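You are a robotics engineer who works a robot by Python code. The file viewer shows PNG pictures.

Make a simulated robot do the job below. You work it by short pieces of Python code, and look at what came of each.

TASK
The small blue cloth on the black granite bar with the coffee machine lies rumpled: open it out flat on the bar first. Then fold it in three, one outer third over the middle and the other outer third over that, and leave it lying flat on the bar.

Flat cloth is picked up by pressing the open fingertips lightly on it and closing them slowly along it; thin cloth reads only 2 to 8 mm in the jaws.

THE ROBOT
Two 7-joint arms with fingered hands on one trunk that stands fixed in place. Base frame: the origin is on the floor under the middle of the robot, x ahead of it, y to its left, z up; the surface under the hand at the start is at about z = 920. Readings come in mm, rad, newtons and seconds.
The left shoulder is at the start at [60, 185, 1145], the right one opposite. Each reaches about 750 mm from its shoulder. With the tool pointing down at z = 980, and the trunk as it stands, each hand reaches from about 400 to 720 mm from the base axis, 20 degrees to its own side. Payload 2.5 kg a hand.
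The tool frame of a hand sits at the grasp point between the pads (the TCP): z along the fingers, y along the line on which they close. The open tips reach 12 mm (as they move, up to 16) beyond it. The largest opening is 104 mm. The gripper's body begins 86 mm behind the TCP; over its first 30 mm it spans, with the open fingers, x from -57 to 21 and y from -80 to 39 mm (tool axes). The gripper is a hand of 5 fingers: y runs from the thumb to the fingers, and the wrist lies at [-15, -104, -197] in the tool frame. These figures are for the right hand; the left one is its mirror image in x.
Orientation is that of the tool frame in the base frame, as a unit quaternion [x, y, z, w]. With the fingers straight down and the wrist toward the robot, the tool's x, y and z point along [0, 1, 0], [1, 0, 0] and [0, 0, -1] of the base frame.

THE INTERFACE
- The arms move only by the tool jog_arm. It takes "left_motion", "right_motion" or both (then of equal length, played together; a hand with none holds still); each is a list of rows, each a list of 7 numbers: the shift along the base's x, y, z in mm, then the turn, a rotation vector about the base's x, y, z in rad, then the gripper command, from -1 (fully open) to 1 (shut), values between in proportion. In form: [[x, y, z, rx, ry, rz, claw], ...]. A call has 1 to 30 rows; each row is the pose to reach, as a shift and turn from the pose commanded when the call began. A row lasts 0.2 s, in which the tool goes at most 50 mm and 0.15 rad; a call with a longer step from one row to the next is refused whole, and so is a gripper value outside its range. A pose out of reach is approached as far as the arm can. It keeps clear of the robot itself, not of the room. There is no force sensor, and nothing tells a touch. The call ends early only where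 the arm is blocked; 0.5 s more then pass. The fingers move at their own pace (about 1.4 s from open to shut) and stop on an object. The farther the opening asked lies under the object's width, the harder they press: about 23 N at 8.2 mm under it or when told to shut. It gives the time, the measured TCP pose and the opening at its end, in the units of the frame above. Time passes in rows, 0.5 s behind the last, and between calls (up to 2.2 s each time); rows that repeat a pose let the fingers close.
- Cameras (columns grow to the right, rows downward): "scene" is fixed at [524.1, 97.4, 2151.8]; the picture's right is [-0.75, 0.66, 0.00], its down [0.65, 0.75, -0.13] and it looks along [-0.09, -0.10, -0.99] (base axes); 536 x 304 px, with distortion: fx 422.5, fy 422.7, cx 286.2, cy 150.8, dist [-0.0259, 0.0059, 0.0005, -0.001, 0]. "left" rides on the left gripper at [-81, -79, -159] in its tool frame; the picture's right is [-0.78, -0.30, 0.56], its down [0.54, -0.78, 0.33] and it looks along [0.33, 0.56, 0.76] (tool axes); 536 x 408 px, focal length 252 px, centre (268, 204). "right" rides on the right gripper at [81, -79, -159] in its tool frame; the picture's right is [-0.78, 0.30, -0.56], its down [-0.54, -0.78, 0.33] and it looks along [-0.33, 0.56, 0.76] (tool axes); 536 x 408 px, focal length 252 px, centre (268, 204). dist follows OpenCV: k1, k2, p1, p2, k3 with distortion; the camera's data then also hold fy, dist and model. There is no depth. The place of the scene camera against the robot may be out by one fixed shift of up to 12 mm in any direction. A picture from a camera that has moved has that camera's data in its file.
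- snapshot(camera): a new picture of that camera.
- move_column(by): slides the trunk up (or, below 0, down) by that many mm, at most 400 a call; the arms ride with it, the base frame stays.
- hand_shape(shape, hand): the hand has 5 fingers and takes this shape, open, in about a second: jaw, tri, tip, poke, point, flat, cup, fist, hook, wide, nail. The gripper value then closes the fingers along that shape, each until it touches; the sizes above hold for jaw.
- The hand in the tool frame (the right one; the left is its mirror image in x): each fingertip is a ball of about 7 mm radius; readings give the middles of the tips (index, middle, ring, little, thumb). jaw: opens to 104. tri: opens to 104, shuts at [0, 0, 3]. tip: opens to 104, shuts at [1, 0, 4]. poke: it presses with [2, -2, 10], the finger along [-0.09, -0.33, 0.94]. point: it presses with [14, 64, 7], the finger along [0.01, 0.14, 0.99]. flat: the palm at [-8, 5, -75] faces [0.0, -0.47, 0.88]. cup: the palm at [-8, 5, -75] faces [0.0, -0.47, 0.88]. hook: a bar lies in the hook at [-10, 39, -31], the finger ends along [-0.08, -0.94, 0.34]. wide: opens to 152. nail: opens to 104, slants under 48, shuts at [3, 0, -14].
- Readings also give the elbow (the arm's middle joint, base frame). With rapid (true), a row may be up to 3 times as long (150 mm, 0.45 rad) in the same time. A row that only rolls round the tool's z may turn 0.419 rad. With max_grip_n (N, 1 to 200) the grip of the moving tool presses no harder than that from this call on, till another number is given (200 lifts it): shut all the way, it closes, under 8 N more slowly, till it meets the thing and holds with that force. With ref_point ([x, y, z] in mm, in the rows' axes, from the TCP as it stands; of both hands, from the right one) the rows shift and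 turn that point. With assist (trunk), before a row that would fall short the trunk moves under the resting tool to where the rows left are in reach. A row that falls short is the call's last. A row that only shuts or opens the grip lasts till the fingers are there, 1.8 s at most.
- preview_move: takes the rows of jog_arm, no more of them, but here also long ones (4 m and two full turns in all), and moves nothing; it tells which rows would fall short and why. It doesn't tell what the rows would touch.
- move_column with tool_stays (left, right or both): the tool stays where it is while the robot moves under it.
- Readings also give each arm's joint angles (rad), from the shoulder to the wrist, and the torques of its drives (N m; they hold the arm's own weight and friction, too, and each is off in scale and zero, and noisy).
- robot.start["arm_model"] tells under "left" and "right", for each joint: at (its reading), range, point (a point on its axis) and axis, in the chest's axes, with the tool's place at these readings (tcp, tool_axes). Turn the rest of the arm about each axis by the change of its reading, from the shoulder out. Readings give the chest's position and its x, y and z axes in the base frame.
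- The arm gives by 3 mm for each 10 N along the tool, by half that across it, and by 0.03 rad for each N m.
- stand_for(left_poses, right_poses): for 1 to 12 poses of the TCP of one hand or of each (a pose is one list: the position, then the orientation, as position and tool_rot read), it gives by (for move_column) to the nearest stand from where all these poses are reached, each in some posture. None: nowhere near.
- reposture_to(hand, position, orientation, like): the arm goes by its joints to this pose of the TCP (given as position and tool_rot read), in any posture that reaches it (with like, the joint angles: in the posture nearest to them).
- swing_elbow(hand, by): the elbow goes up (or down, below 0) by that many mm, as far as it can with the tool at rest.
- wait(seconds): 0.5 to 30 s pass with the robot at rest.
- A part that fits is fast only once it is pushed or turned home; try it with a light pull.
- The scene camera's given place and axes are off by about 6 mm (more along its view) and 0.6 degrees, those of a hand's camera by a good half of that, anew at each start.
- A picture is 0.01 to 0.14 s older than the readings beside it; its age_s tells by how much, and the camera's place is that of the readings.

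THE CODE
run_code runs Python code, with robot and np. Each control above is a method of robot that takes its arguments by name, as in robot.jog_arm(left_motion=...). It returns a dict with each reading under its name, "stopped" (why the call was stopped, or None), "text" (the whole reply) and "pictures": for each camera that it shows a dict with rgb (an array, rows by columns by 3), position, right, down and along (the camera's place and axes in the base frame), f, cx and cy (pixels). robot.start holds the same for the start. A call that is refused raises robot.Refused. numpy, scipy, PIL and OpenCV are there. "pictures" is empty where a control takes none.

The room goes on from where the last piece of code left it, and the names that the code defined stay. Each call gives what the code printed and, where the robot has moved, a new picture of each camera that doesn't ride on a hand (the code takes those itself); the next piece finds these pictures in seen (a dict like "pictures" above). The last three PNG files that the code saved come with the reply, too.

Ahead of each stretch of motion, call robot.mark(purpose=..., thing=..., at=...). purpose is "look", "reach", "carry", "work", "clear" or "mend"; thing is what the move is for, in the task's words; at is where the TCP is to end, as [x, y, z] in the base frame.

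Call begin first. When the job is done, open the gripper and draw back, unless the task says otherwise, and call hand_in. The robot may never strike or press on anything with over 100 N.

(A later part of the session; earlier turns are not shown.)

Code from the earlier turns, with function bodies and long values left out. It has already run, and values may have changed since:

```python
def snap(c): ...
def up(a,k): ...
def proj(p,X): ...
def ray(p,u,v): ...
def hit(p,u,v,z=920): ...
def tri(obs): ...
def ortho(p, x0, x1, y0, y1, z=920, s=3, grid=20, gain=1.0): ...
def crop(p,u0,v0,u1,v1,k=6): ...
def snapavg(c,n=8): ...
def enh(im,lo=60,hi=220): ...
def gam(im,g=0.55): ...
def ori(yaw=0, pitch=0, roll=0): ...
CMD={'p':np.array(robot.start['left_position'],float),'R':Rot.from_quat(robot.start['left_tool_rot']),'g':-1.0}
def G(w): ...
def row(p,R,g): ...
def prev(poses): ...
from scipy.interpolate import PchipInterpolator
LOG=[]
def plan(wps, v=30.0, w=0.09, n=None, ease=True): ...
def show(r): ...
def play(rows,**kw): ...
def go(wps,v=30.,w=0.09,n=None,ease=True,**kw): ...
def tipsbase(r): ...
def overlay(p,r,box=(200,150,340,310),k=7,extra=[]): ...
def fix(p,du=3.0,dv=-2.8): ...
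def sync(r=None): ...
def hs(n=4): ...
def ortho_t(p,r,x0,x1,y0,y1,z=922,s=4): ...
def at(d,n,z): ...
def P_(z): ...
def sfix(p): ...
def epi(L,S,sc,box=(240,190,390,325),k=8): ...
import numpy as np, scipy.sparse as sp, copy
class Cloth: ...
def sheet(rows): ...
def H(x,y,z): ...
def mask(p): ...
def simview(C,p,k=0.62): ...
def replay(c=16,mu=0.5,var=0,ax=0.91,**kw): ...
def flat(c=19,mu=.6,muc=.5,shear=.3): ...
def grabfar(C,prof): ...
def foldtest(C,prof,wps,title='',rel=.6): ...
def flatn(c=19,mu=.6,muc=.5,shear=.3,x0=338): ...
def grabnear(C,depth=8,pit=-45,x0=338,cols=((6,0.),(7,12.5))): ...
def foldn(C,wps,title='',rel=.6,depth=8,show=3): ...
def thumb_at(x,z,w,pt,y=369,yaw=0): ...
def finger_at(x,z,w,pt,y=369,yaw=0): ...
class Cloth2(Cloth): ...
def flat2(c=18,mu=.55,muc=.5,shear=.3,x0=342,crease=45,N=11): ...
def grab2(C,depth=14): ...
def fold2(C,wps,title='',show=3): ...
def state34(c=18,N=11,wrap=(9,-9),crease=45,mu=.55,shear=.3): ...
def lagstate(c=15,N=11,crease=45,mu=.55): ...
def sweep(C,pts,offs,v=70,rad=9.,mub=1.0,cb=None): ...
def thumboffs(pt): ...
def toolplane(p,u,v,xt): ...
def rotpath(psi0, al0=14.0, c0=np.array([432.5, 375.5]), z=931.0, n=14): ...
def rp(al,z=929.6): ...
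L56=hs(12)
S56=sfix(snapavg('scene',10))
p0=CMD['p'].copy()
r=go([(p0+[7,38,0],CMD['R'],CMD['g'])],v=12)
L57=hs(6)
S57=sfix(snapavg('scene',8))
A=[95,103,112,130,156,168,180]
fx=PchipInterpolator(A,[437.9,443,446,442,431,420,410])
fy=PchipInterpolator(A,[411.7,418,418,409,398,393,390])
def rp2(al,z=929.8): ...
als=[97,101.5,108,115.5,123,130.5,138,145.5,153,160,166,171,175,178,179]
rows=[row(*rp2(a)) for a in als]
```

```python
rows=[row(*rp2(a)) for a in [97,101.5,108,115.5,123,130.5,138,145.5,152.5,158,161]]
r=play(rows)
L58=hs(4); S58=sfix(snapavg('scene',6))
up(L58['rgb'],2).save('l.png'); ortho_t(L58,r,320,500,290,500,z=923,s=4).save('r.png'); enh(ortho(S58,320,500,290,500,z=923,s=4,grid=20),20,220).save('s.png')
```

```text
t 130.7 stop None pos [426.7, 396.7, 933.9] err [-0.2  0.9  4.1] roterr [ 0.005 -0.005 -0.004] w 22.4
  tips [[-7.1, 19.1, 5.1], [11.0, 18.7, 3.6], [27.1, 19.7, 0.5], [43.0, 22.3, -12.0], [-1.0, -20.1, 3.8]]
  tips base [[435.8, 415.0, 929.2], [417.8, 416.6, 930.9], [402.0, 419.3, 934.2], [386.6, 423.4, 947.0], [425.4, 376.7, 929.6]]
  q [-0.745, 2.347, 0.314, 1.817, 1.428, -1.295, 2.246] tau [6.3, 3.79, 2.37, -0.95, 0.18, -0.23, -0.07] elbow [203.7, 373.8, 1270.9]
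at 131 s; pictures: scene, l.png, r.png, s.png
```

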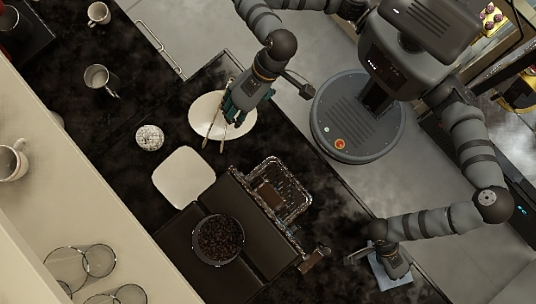

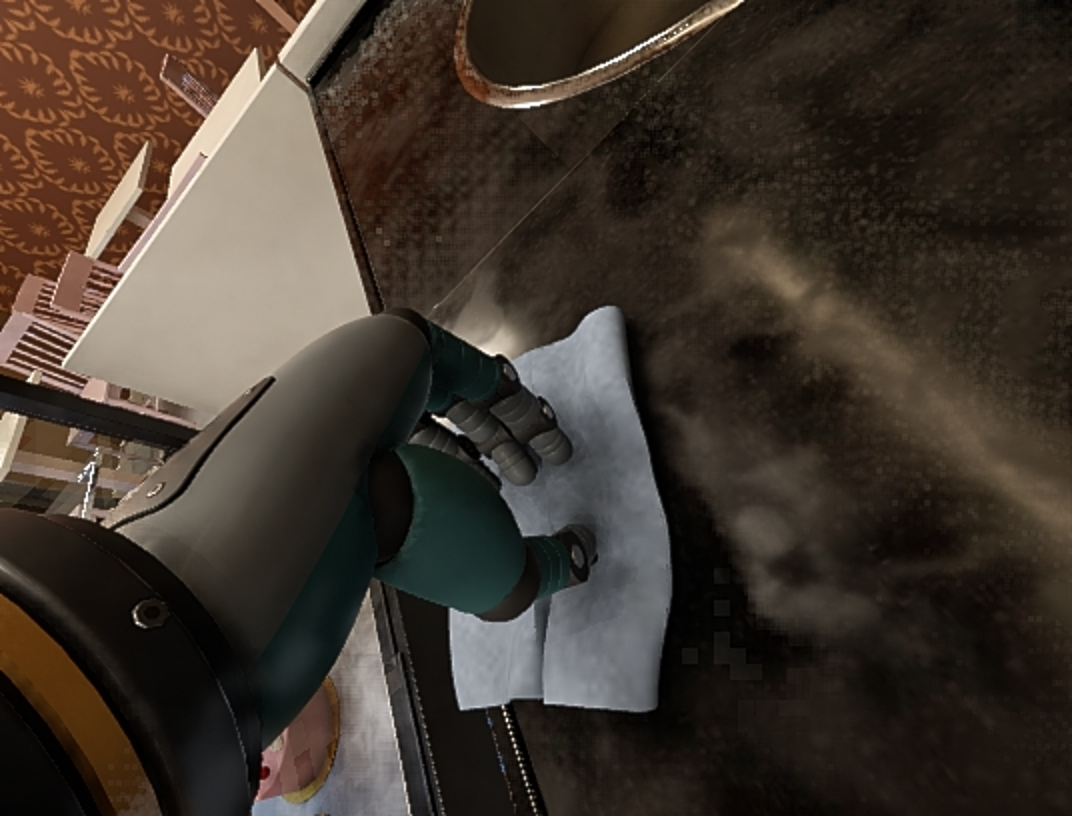

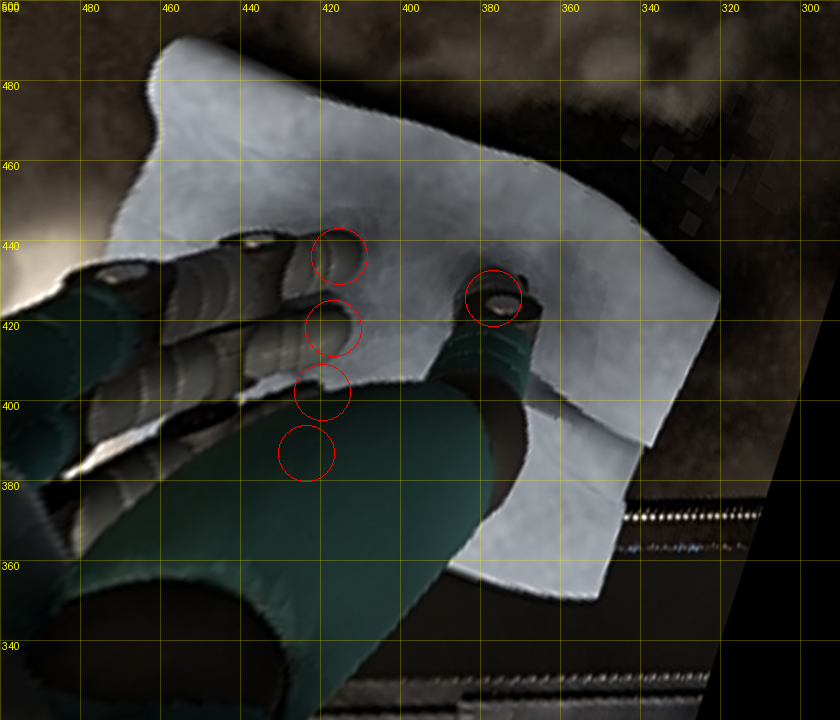

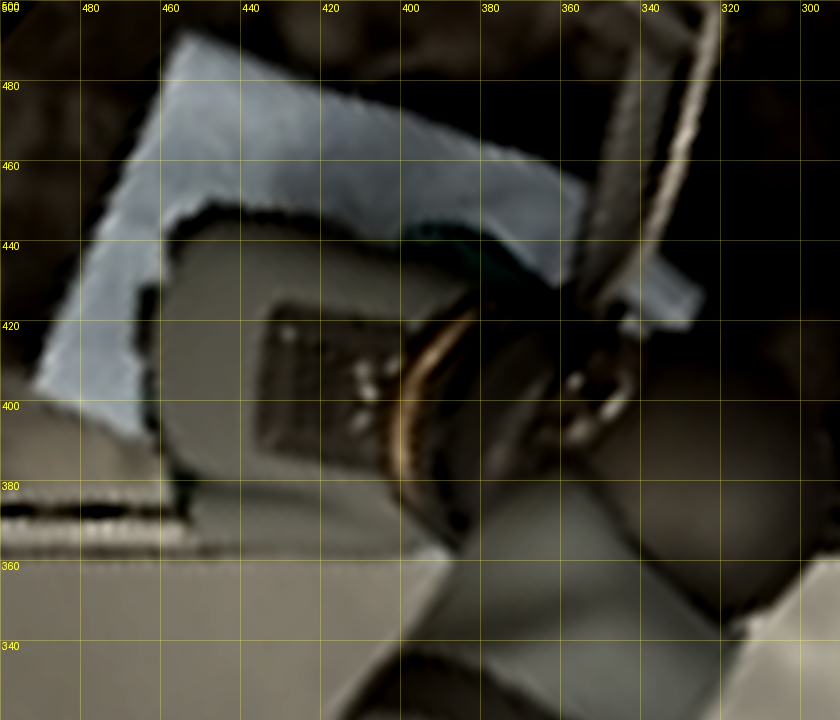

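```python
p0=CMD['p'].copy()
wp=[(426,395.5,85.8),(422.5,394.5,90.5),(418,393,95.5),(413,392,100.5),(409,391,104.5),(407,390,107),(406.5,390,107.8)]
rows=[row((x,y,929.8),ori(ps,-1,1),G(25)) for x,y,ps in wp]
r=play(rows)
L59=hs(6); S59=sfix(snapavg('scene',8))
up(L59['rgb'],2).save('l.png'); ortho_t(L59,r,320,480,290,500,z=923,s=4).save('r.png'); enh(ortho(S59,320,480,290,500,z=923,s=4,grid=20),20,220).save('s.png')
```

```text
t 132.6 stop None pos [406.1, 389.5, 933.5] err [-0.4 -0.5  3.7] roterr [-0.    -0.002  0.   ] w 22.9
  tips [[-5.6, 19.4, 4.3], [11.0, 18.7, 3.6], [27.1, 19.7, 0.5], [43.0, 22.3, -12.0], [0.8, -21.1, 2.2]]
  tips base [[405.4, 409.7, 929.4], [389.8, 404.0, 930.4], [374.3, 400.0, 933.8], [358.6, 397.4, 946.5], [411.8, 369.2, 931.0]]
  q [-0.848, 2.374, 0.421, 1.696, 1.639, -1.501, 2.501] tau [6.74, 2.4, 1.95, -1.3, 0.0, -0.28, -0.11] elbow [223.2, 367.5, 1263.0]
at 133 s; pictures: scene, l.png, r.png, s.png
```

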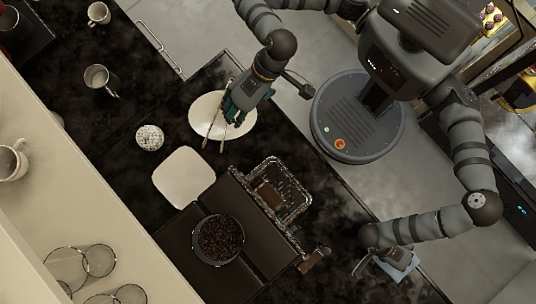

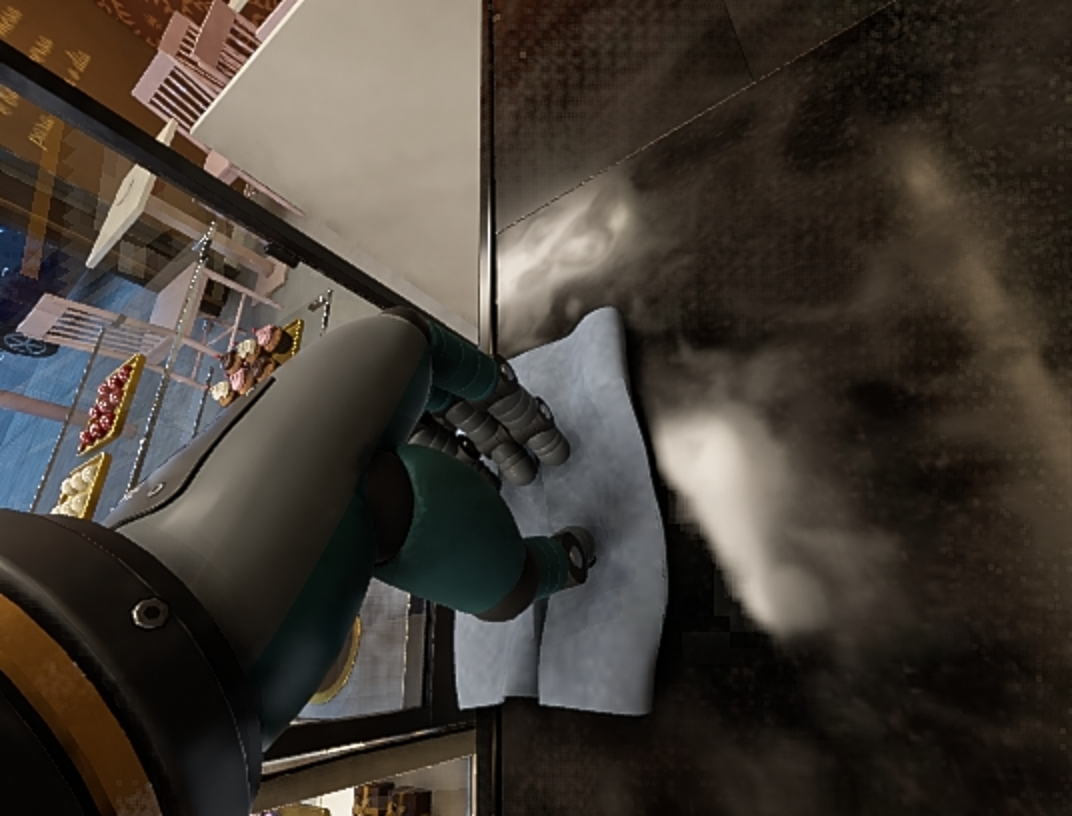

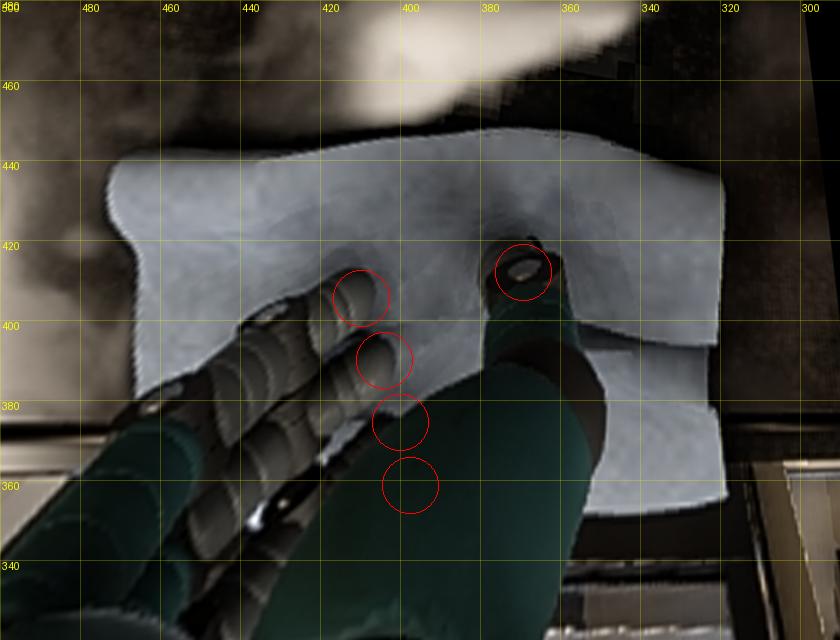

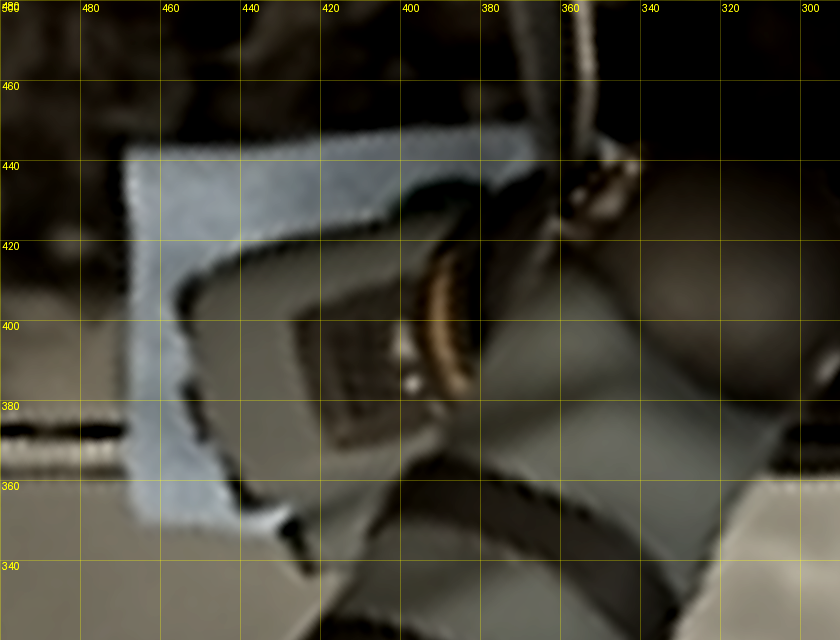

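```python
robot.mark(purpose='reach',thing="blue cloth: the first fold's right end, to smooth it flat",at=[402,333,940])
p0=CMD['p'].copy()
r=go([(p0+[0,0,16],ori(106,-1,1),G(25)),((404,372,962),ori(60,-2),G(25)),((402,333,958),ori(0,-6),G(23))],v=16,w=0.128)
L60=hs(10); S60=sfix(snapavg('scene',8))
enh(crop(L60,180,130,400,350,4),30,220).save('l.png'); ortho_t(L60,r,320,480,290,490,z=923,s=5).save('r.png'); enh(ortho(S60,320,480,290,490,z=923,s=5,grid=20),20,220).save('s.png')
```

```text
Traceback (most recent call last):
  File "code107", line 3, in <module>
    r=go([(p0+[0,0,16],ori(106,-1,1),G(25)),((404,372,962),ori(60,-2),G(25)),((402,333,958),ori(0,-6),G(23))],v=16,w=0.128)
  File "code6", line 29, in go
    rows,_=plan(wps,v,w,n,ease); return play(rows,**kw)
                                        ~~~~^^^^^^^^^^^
  File "code6", line 22, in play
    r=robot.jog_arm(left_motion=rows,**kw)
Refused: row 8 steps farther than a row can; nothing moved
at 133 s; pictures: scene
```

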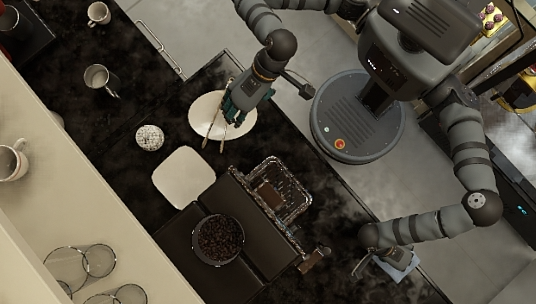

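```python
r=go([(p0+[0,0,16],ori(105,-1,1),G(25)),((404,372,962),ori(60,-2),G(25)),((402,333,958),ori(0,-6),G(23))],v=14,w=0.118)
L60=hs(10); S60=sfix(snapavg('scene',8))
enh(crop(L60,180,130,400,350,4),30,220).save('l.png'); ortho_t(L60,r,320,480,290,490,z=923,s=5).save('r.png'); enh(ortho(S60,320,480,290,490,z=923,s=5,grid=20),20,220).save('s.png')
```

```text
t 137.3 stop None pos [401.6, 333.0, 959.2] err [-0.4  0.   1.2] roterr [-0.004 -0.004  0.001] w 22.4
  tips [[-5.6, 19.4, 4.3], [11.0, 18.7, 3.6], [27.9, 18.5, 0.4], [42.7, 20.4, -12.5], [0.0, -20.1, 3.5]]
  tips base [[421.4, 327.4, 957.1], [420.6, 344.0, 957.6], [420.0, 360.9, 960.7], [420.5, 375.8, 973.7], [382.0, 333.0, 953.5]]
  q [0.195, 2.009, -0.468, 2.229, 1.115, -0.517, 0.953] tau [4.44, 7.49, 4.52, -1.87, -0.27, 0.6, -0.06] elbow [58.1, 433.6, 1251.3]
at 137 s; pictures: scene, l.png, r.png, s.png
```

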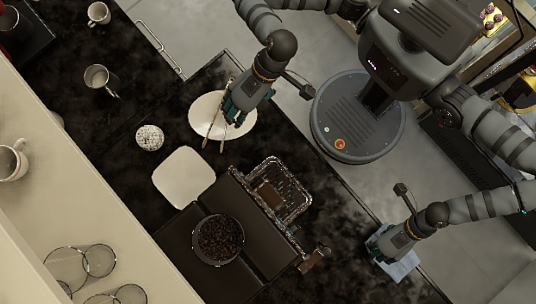

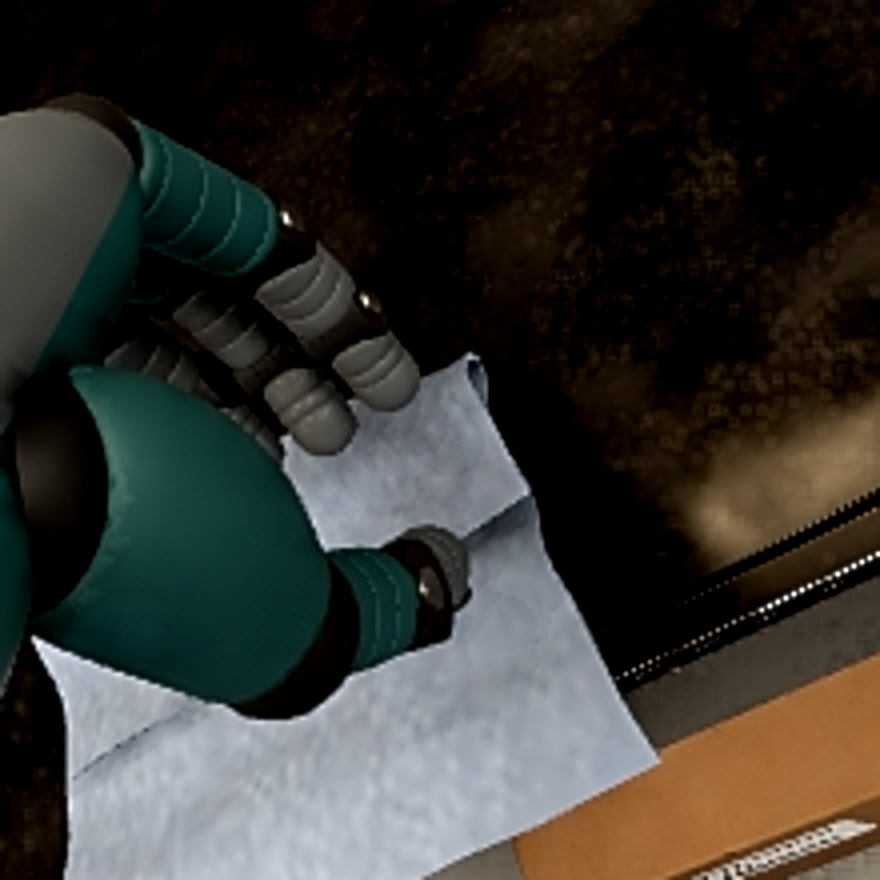

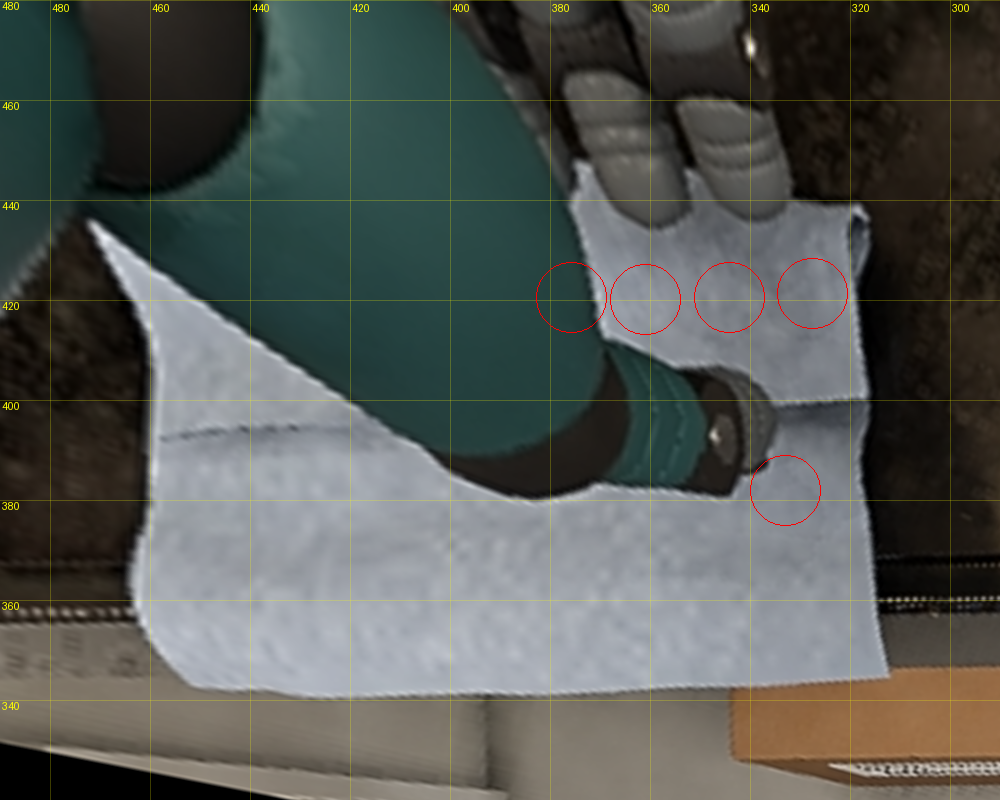

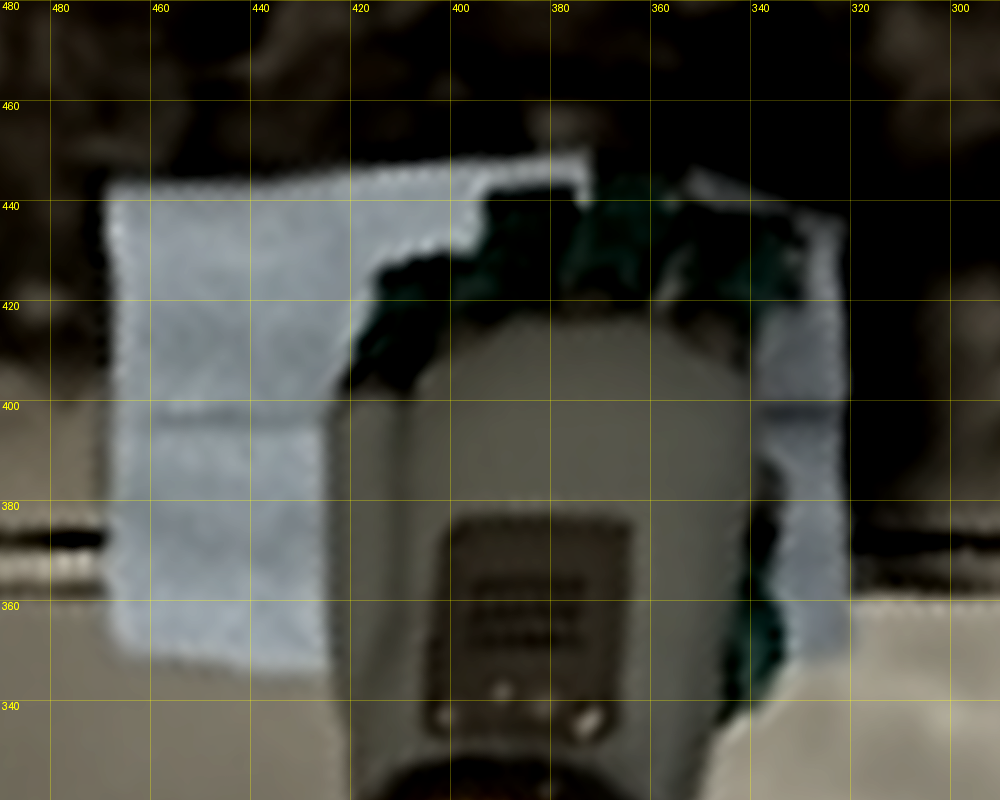

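```python
robot.mark(purpose='work',thing="blue cloth: smooth the first fold flat",at=[410,333,932])
Y=333
wps=[thumb_at(380,946,30,-9,y=Y),thumb_at(379.5,936,30,-11,y=Y),thumb_at(379.5,928,30,-11,y=Y),thumb_at(379.5,926,30,-10,y=Y),
     thumb_at(379.5,926,37,-3.5,y=Y),thumb_at(379.5,926,37,-2.2,y=Y),thumb_at(379.5,926,46,-2,y=Y),thumb_at(379.5,926,46,-2,y=Y),
     thumb_at(379,930,49,-2,y=Y),thumb_at(379,944,49,-3,y=Y+4),thumb_at(379,956,44,-4,y=Y+26),thumb_at(380,958,36,-6,y=Y+62),thumb_at(381,957,30,-8,y=Y+96),thumb_at(381,954,26,-9,y=Y+112)]
rows=[row(*w) for w in wps]
r=play(rows)
L61=hs(10); S61=sfix(snapavg('scene',8))
enh(crop(L61,200,100,480,330,4),30,220).save('l.png'); ortho_t(L61,r,320,480,290,490,z=923,s=5).save('r.png'); enh(ortho(S61,320,480,290,490,z=923,s=5,grid=20),20,220).save('s.png')
```

```text
t 140.5 stop None pos [399.8, 443.3, 959.3] err [-1.1 -1.7 -0.5] roterr [-0.006  0.001  0.002] w 30.1
  tips [[-6.3, 19.9, 4.0], [11.5, 19.8, 5.0], [28.4, 21.0, 1.7], [42.2, 23.3, -11.6], [0.7, -23.8, 3.0]]
  tips base [[420.1, 437.0, 958.5], [420.1, 454.8, 957.4], [420.7, 471.8, 960.7], [420.9, 485.6, 974.1], [376.8, 443.9, 952.6]]
  q [0.489, 1.991, -0.852, 1.89, 1.857, -0.361, -0.01] tau [2.92, 8.62, 5.02, -1.85, -0.05, 1.01, 0.04] elbow [27.7, 437.9, 1233.8]
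at 140 s; pictures: scene, l.png, r.png, s.png
```

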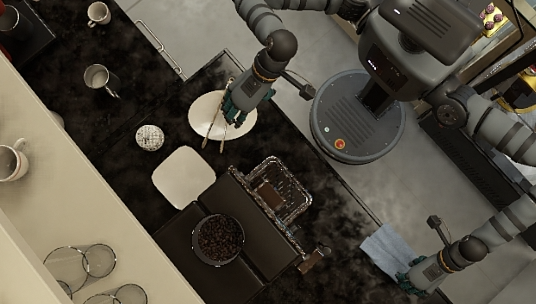

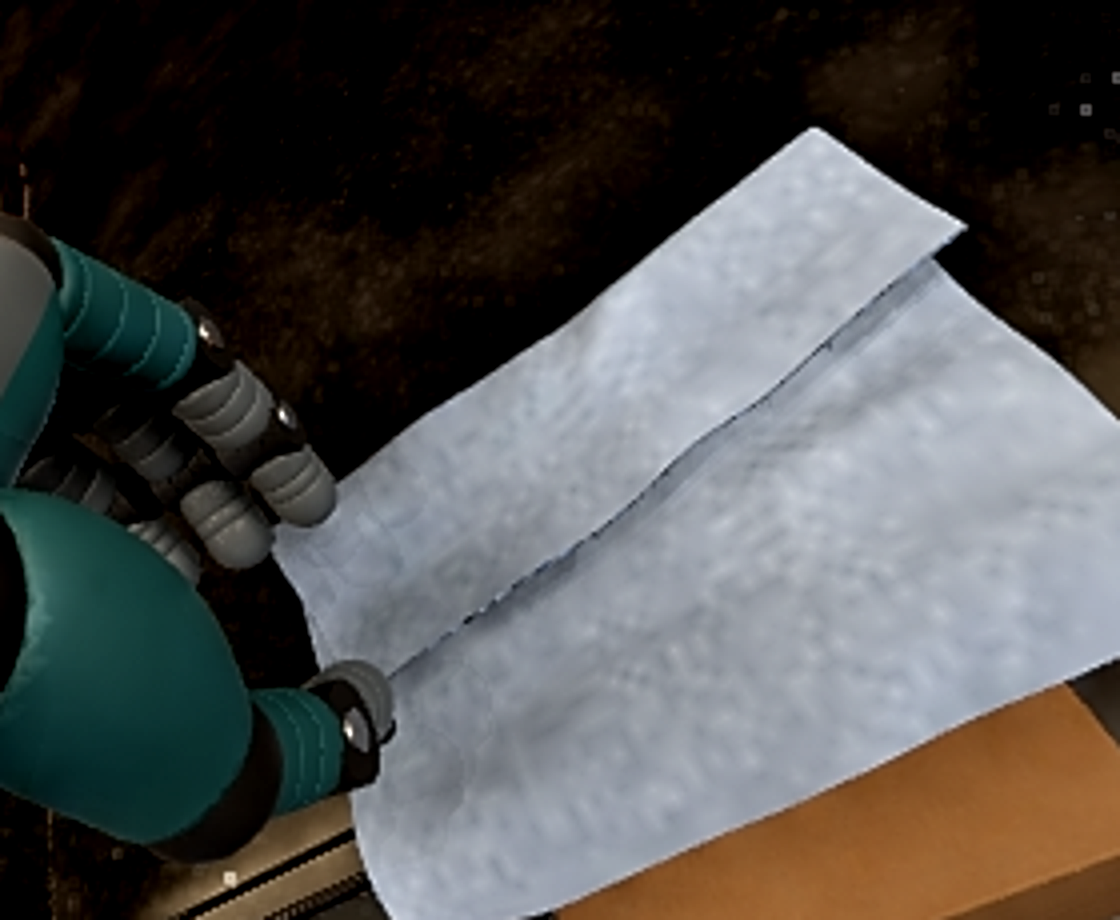

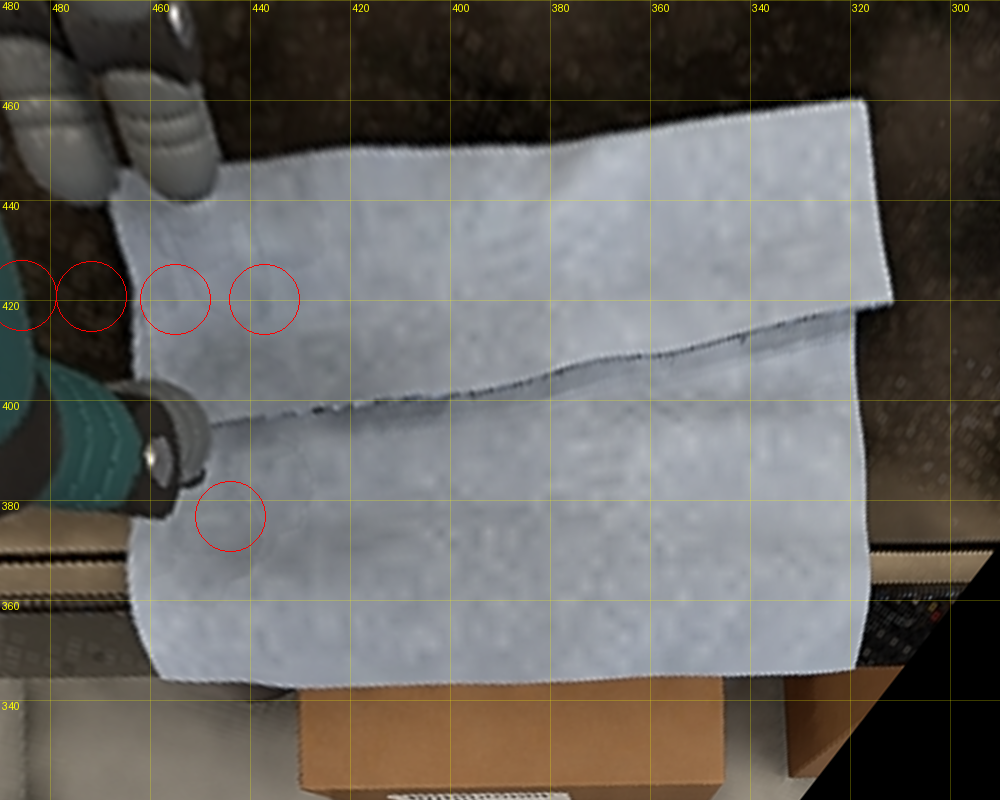

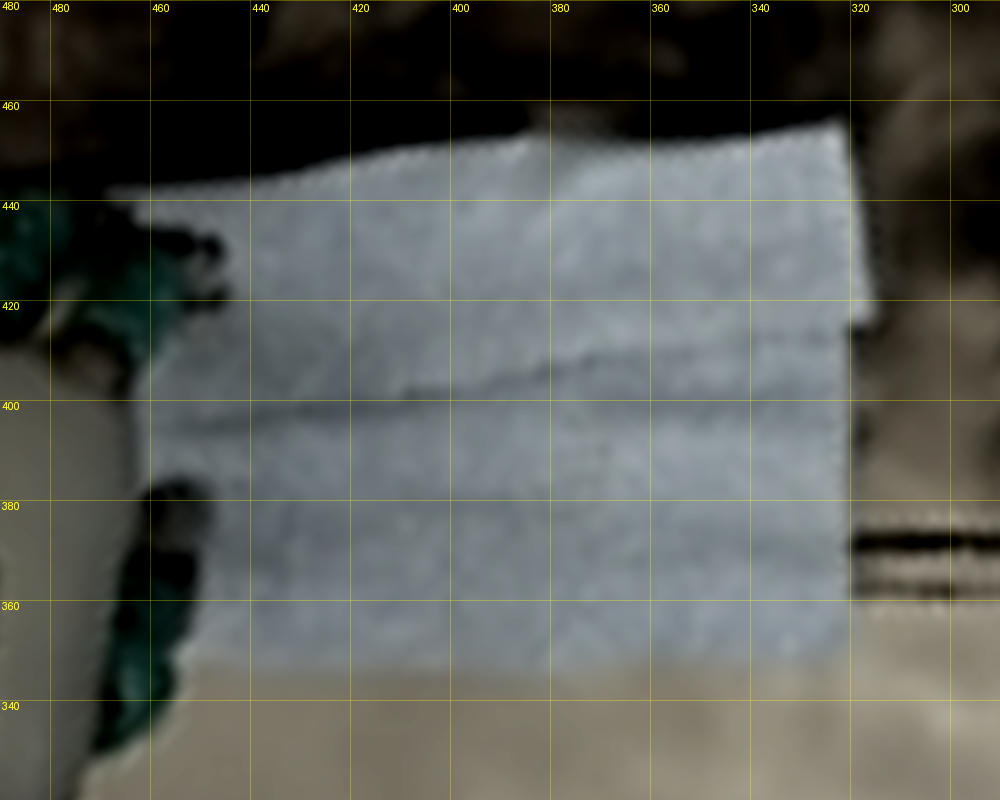

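```python
Y=447
wps=[thumb_at(380,946,42,-13,y=Y),thumb_at(379.5,936,42,-15,y=Y),thumb_at(379.5,928,42,-15,y=Y),thumb_at(379.5,926,42,-13,y=Y),
     thumb_at(379.5,926,50,-6,y=Y),thumb_at(379.5,926,50,-1.5,y=Y),thumb_at(379.5,926,50,-1.2,y=Y),
     thumb_at(379,931,54,-2,y=Y),thumb_at(378,946,54,-7,y=Y-3),thumb_at(372,956,54,-14,y=Y-16),thumb_at(362,960,54,-22,y=Y-34),thumb_at(352,960,54,-29,y=Y-48),thumb_at(346,958,54,-33,y=Y-54)]
rows=[row(*w) for w in wps]
r=play(rows)
L62=hs(10); S62=sfix(snapavg('scene',8))
up(L62['rgb'],2).save('l.png'); ortho_t(L62,r,320,480,290,490,z=923,s=5).save('r.png'); enh(ortho(S62,320,480,290,490,z=923,s=5,grid=20),20,220).save('s.png')
```

```text
t 143.7 stop None pos [372.3, 393.9, 979.9] err [-1.4  0.9  0.2] roterr [ 0.001 -0.004  0.008] w 53.6
  tips [[-5.1, 34.4, 3.7], [10.6, 33.8, 4.0], [27.5, 35.4, 1.0], [43.2, 36.3, -11.7], [0.2, -35.5, 3.4]]
  tips base [[403.1, 389.0, 995.6], [402.7, 404.7, 995.1], [402.3, 421.6, 998.5], [395.9, 437.3, 1009.6], [344.5, 393.9, 957.6]]
  q [0.213, 2.269, -1.117, 2.281, 1.941, 0.677, -0.101] tau [2.58, 7.3, 3.22, -1.61, -0.14, 1.04, 0.0] elbow [35.1, 401.9, 1304.7]
at 144 s; pictures: scene, l.png, r.png, s.png
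```

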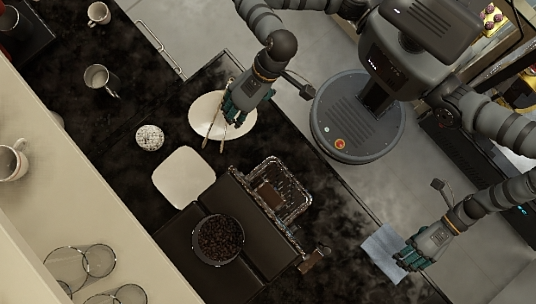

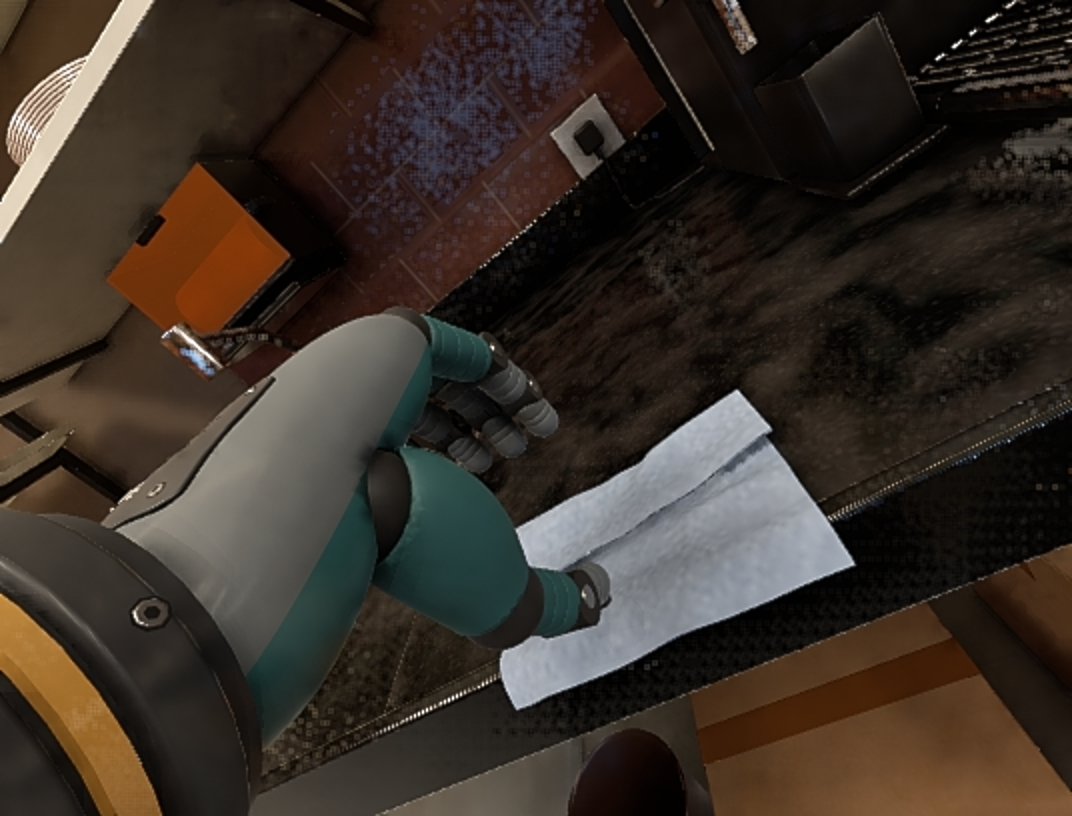

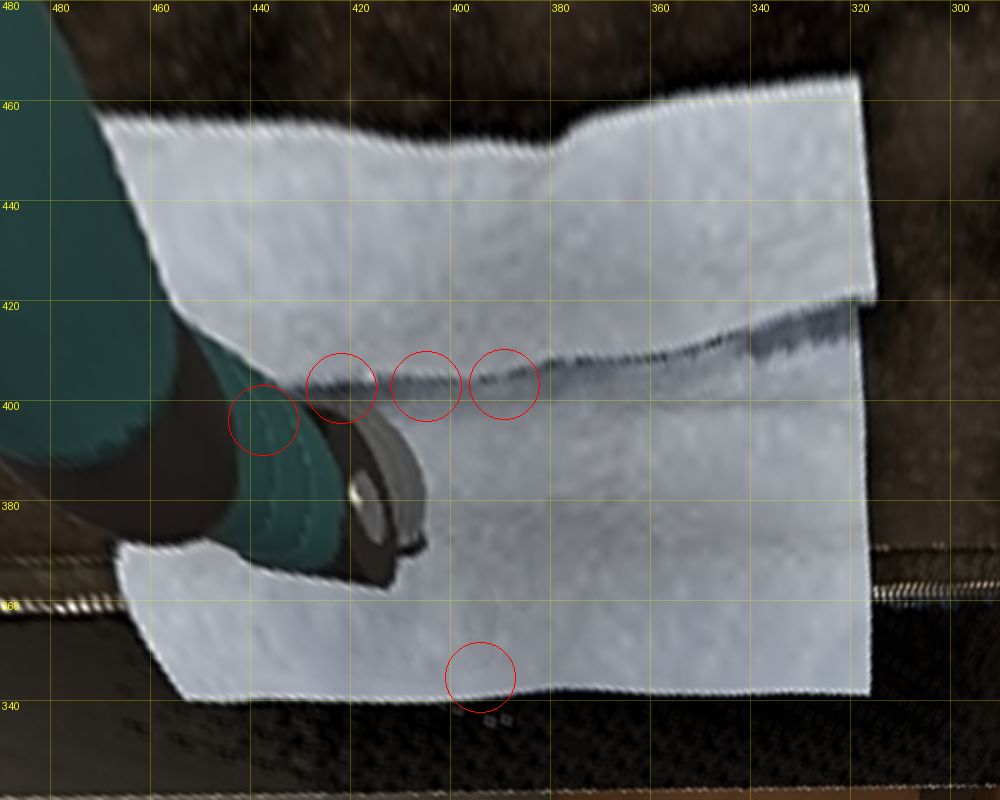

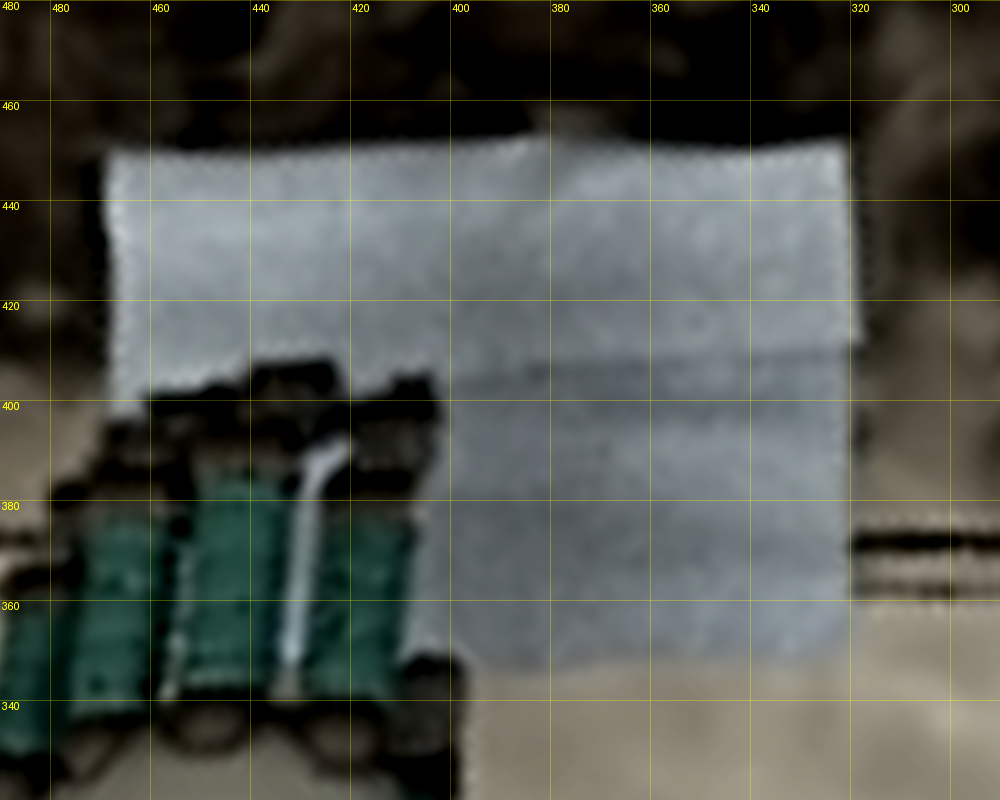

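```python
robot.mark(purpose='reach',thing="blue cloth: the overhanging edge of the other outer third",at=[356,394,926])
r=robot.hand_shape(shape='tip',hand='left'); LOG.append(r); show(r); CMD['g']=-1.0
print(r['text'])
L63=hs(4); up(L63['rgb'],2).save('l.png')
```

```text
t 144.6 stop None pos [372.6, 394.0, 980.3] err [-1.1  1.   0.6] roterr [ 0.    -0.002  0.004] w 97.7
  tips [[-1.9, 57.1, 2.7], [8.8, -3.5, -43.8], [26.0, -5.9, -52.1], [37.3, -8.9, -56.4], [0.9, -59.0, 1.7]]
  tips base [[421.9, 392.3, 1009.2], [345.7, 402.7, 1015.1], [339.1, 419.8, 1020.7], [334.2, 431.1, 1022.7], [324.1, 394.7, 946.6]]
  q [0.213, 2.271, -1.114, 2.279, 1.939, 0.672, -0.098] tau [2.18, 7.73, 3.29, -1.38, -0.03, 1.11, -0.04] elbow [35.1, 401.9, 1304.7]
time_s: 144.6
left_position: [372.6, 394.0, 980.3]
left_tool_rot: [0.676, 0.679, 0.202, 0.201]
left_gripper_width: 97.7
left_shape: tip
left_fingertips: [[-1.9, 57.1, 2.7], [8.8, -3.5, -43.8], [26.0, -5.9, -52.1], [37.3, -8.9, -56.4], [0.9, -59.0, 1.7]]
left_joint angles: [0.213, 2.271, -1.114, 2.279, 1.939, 0.672, -0.098]
left_joint torques: [2.18, 7.73, 3.29, -1.38, -0.03, 1.11, -0.04]
left_elbow: [35.1, 401.9, 1304.7]
right_position: [436.9, -129.6, 1151.5]
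right_tool_rot: [0.707, 0.707, -0.001, -0.001]
right_gripper_width: 103.7
right_shape: jaw
right_fingertips: [[6.0, 58.1, 3.7], [-11.4, 58.4, 4.4], [-28.0, 59.1, -0.4], [-43.2, 57.1, -19.0], [-0.2, -58.3, 2.1]]
right_joint angles: [1.796, 0.707, -1.025, 1.887, -1.805, 1.909, -2.089]
right_joint torques: [7.8, -0.34, 3.69, -1.0, -0.66, -0.46, 0.02]
right_elbow: [268.2, -344.3, 1205.8]
trunk travel left (down, up): [-700.0, 150.0]
chest position: [2.6, 0.6, 1144.3]
chest axes: [[1.0, 0.0, -0.0026], [0.0, 1.0, -0.001], [0.0026, 0.001, 1.0]]
at 145 s; pictures: scene, l.png
```

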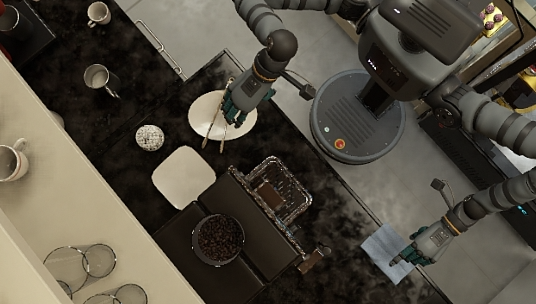

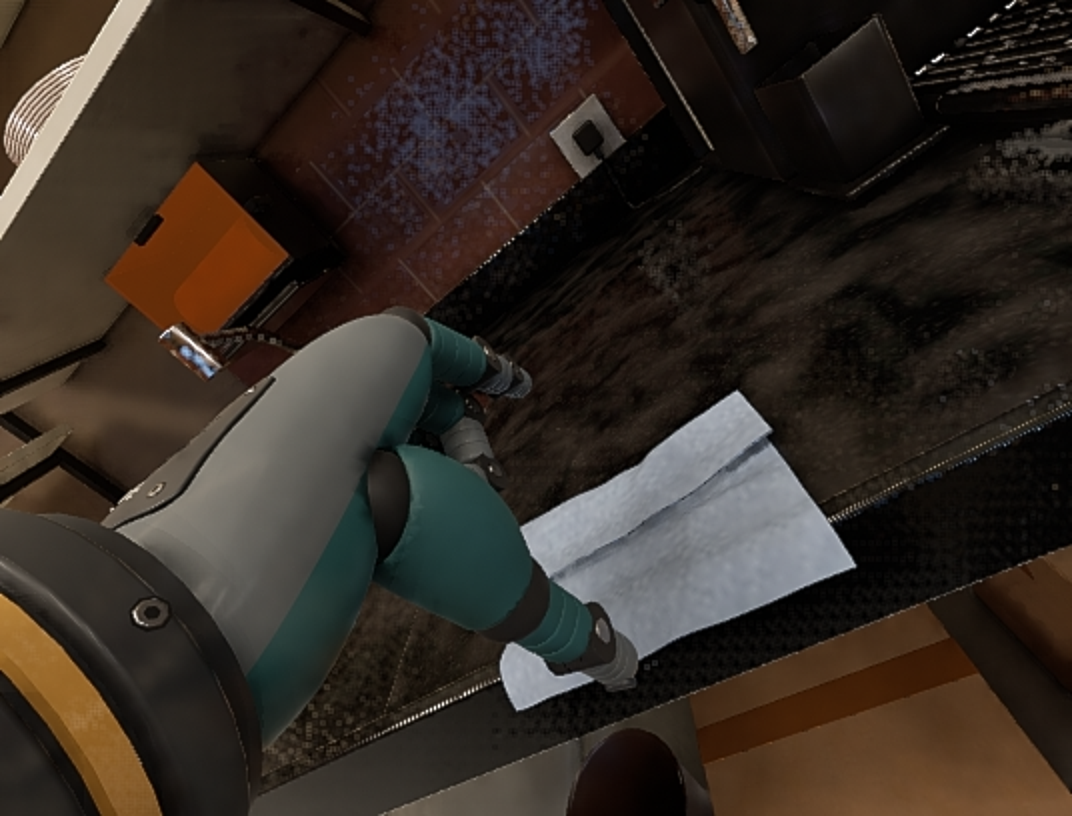

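```python
YG=395
wps=[thumb_at(328,932,60,-40,y=YG),thumb_at(332,913,40,-46,y=YG),thumb_at(340,903.5,30,-48,y=YG),thumb_at(350,903,30,-48,y=YG)]
rows,_=plan(wps,v=12,w=0.08)
pv=robot.preview_move(left_motion=rows)['text']; print(pv)
if 'every row' in pv:
    r=play(rows)
    L64=hs(8); overlay(L64,r,box=(200,150,400,340),k=5).save('l.png')
```

```text
every row is in reach
left fingertips at the last pose, as now bent (base frame): [[404.0, 395.0, 964.0], [327.0, 405.0, 952.0], [319.0, 421.0, 953.0], [313.0, 433.0, 956.0], [325.0, 396.0, 878.0]]
t 147.6 stop None pos [363.7, 395.7, 924.6] err [0.3 0.7 2.7] roterr [-0.002  0.006  0.001] w 28.7
  tips [[0.5, 22.4, 4.4], [8.1, -3.8, -47.3], [25.5, -6.9, -55.4], [36.2, -8.0, -62.0], [0.4, -23.2, 3.0]]
  tips base [[382.0, 396.2, 938.2], [326.2, 403.8, 953.6], [318.1, 421.2, 956.8], [312.5, 431.9, 960.4], [350.3, 396.1, 905.4]]
  q [0.243, 1.902, -1.398, 2.122, 1.747, 1.101, -0.253] tau [2.41, 7.66, 3.43, 0.26, -0.18, 1.1, -0.05] elbow [51.8, 446.4, 1213.0]
at 148 s; pictures: scene, l.png
```

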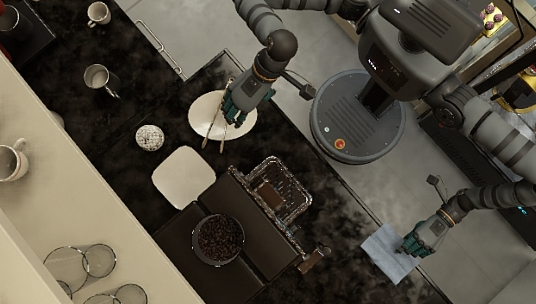

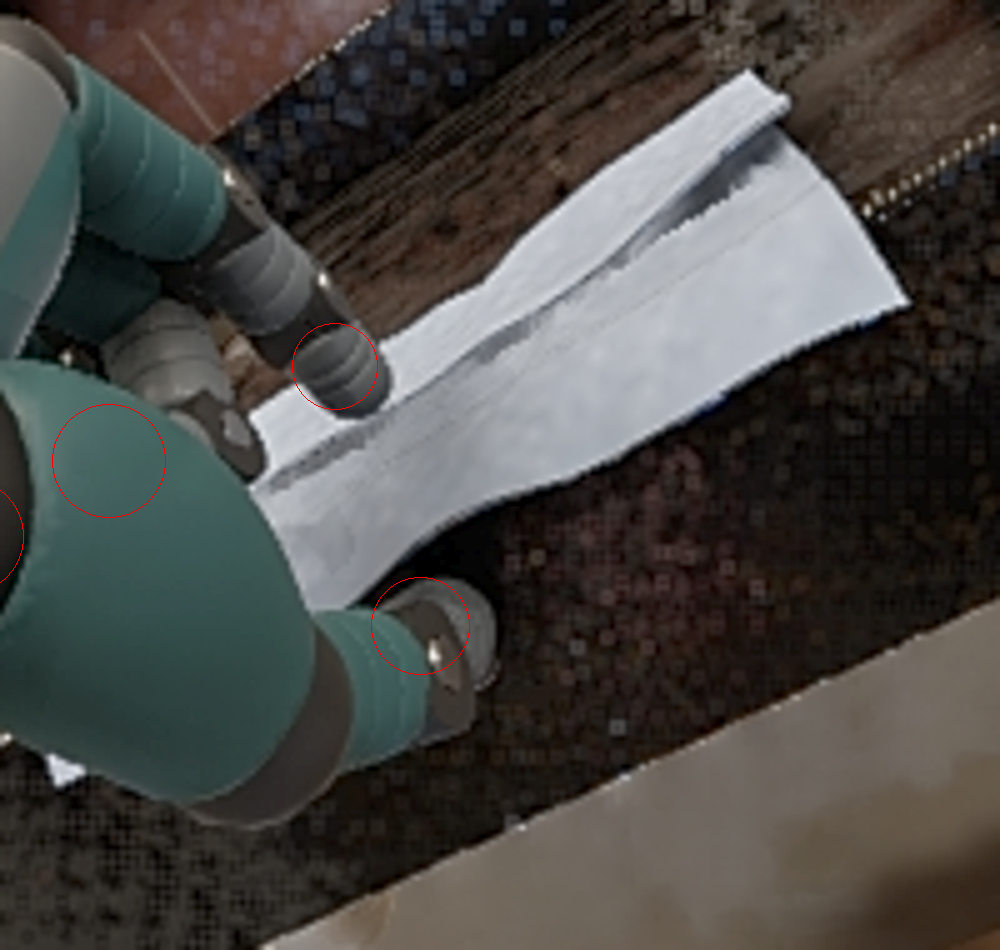

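```python
wps=[thumb_at(353,903,30,-48,y=YG),thumb_at(353.3,908,30,-48,y=YG),thumb_at(353,913,30,-48,y=YG),thumb_at(353,918,22,-48,y=YG)]
r=play([row(*w) for w in wps])
L65=hs(8); overlay(L65,r,box=(200,150,400,340),k=5).save('l.png')
S65=sfix(snapavg('scene',8)); enh(ortho(S65,320,480,290,490,z=923,s=5,grid=20),20,220).save('s.png')
```

```text
t 148.9 stop None pos [363.5, 395.7, 936.1] err [0.2 0.7 2.9] roterr [-0.003  0.008  0.   ] w 26.8
  tips [[-1.5, 12.8, 2.0], [8.8, -4.1, -50.0], [25.2, -7.2, -57.3], [36.0, -7.4, -64.7], [0.1, -19.7, 1.9]]
  tips base [[373.6, 394.2, 944.2], [323.9, 404.6, 966.8], [316.4, 421.0, 969.4], [310.8, 431.8, 974.2], [351.6, 395.7, 920.3]]
  q [0.251, 1.946, -1.388, 2.154, 1.756, 1.082, -0.243] tau [2.62, 8.71, 3.95, -0.29, -0.38, 1.71, 0.0] elbow [43.7, 441.6, 1224.4]
at 149 s; pictures: scene, l.png, s.png
```

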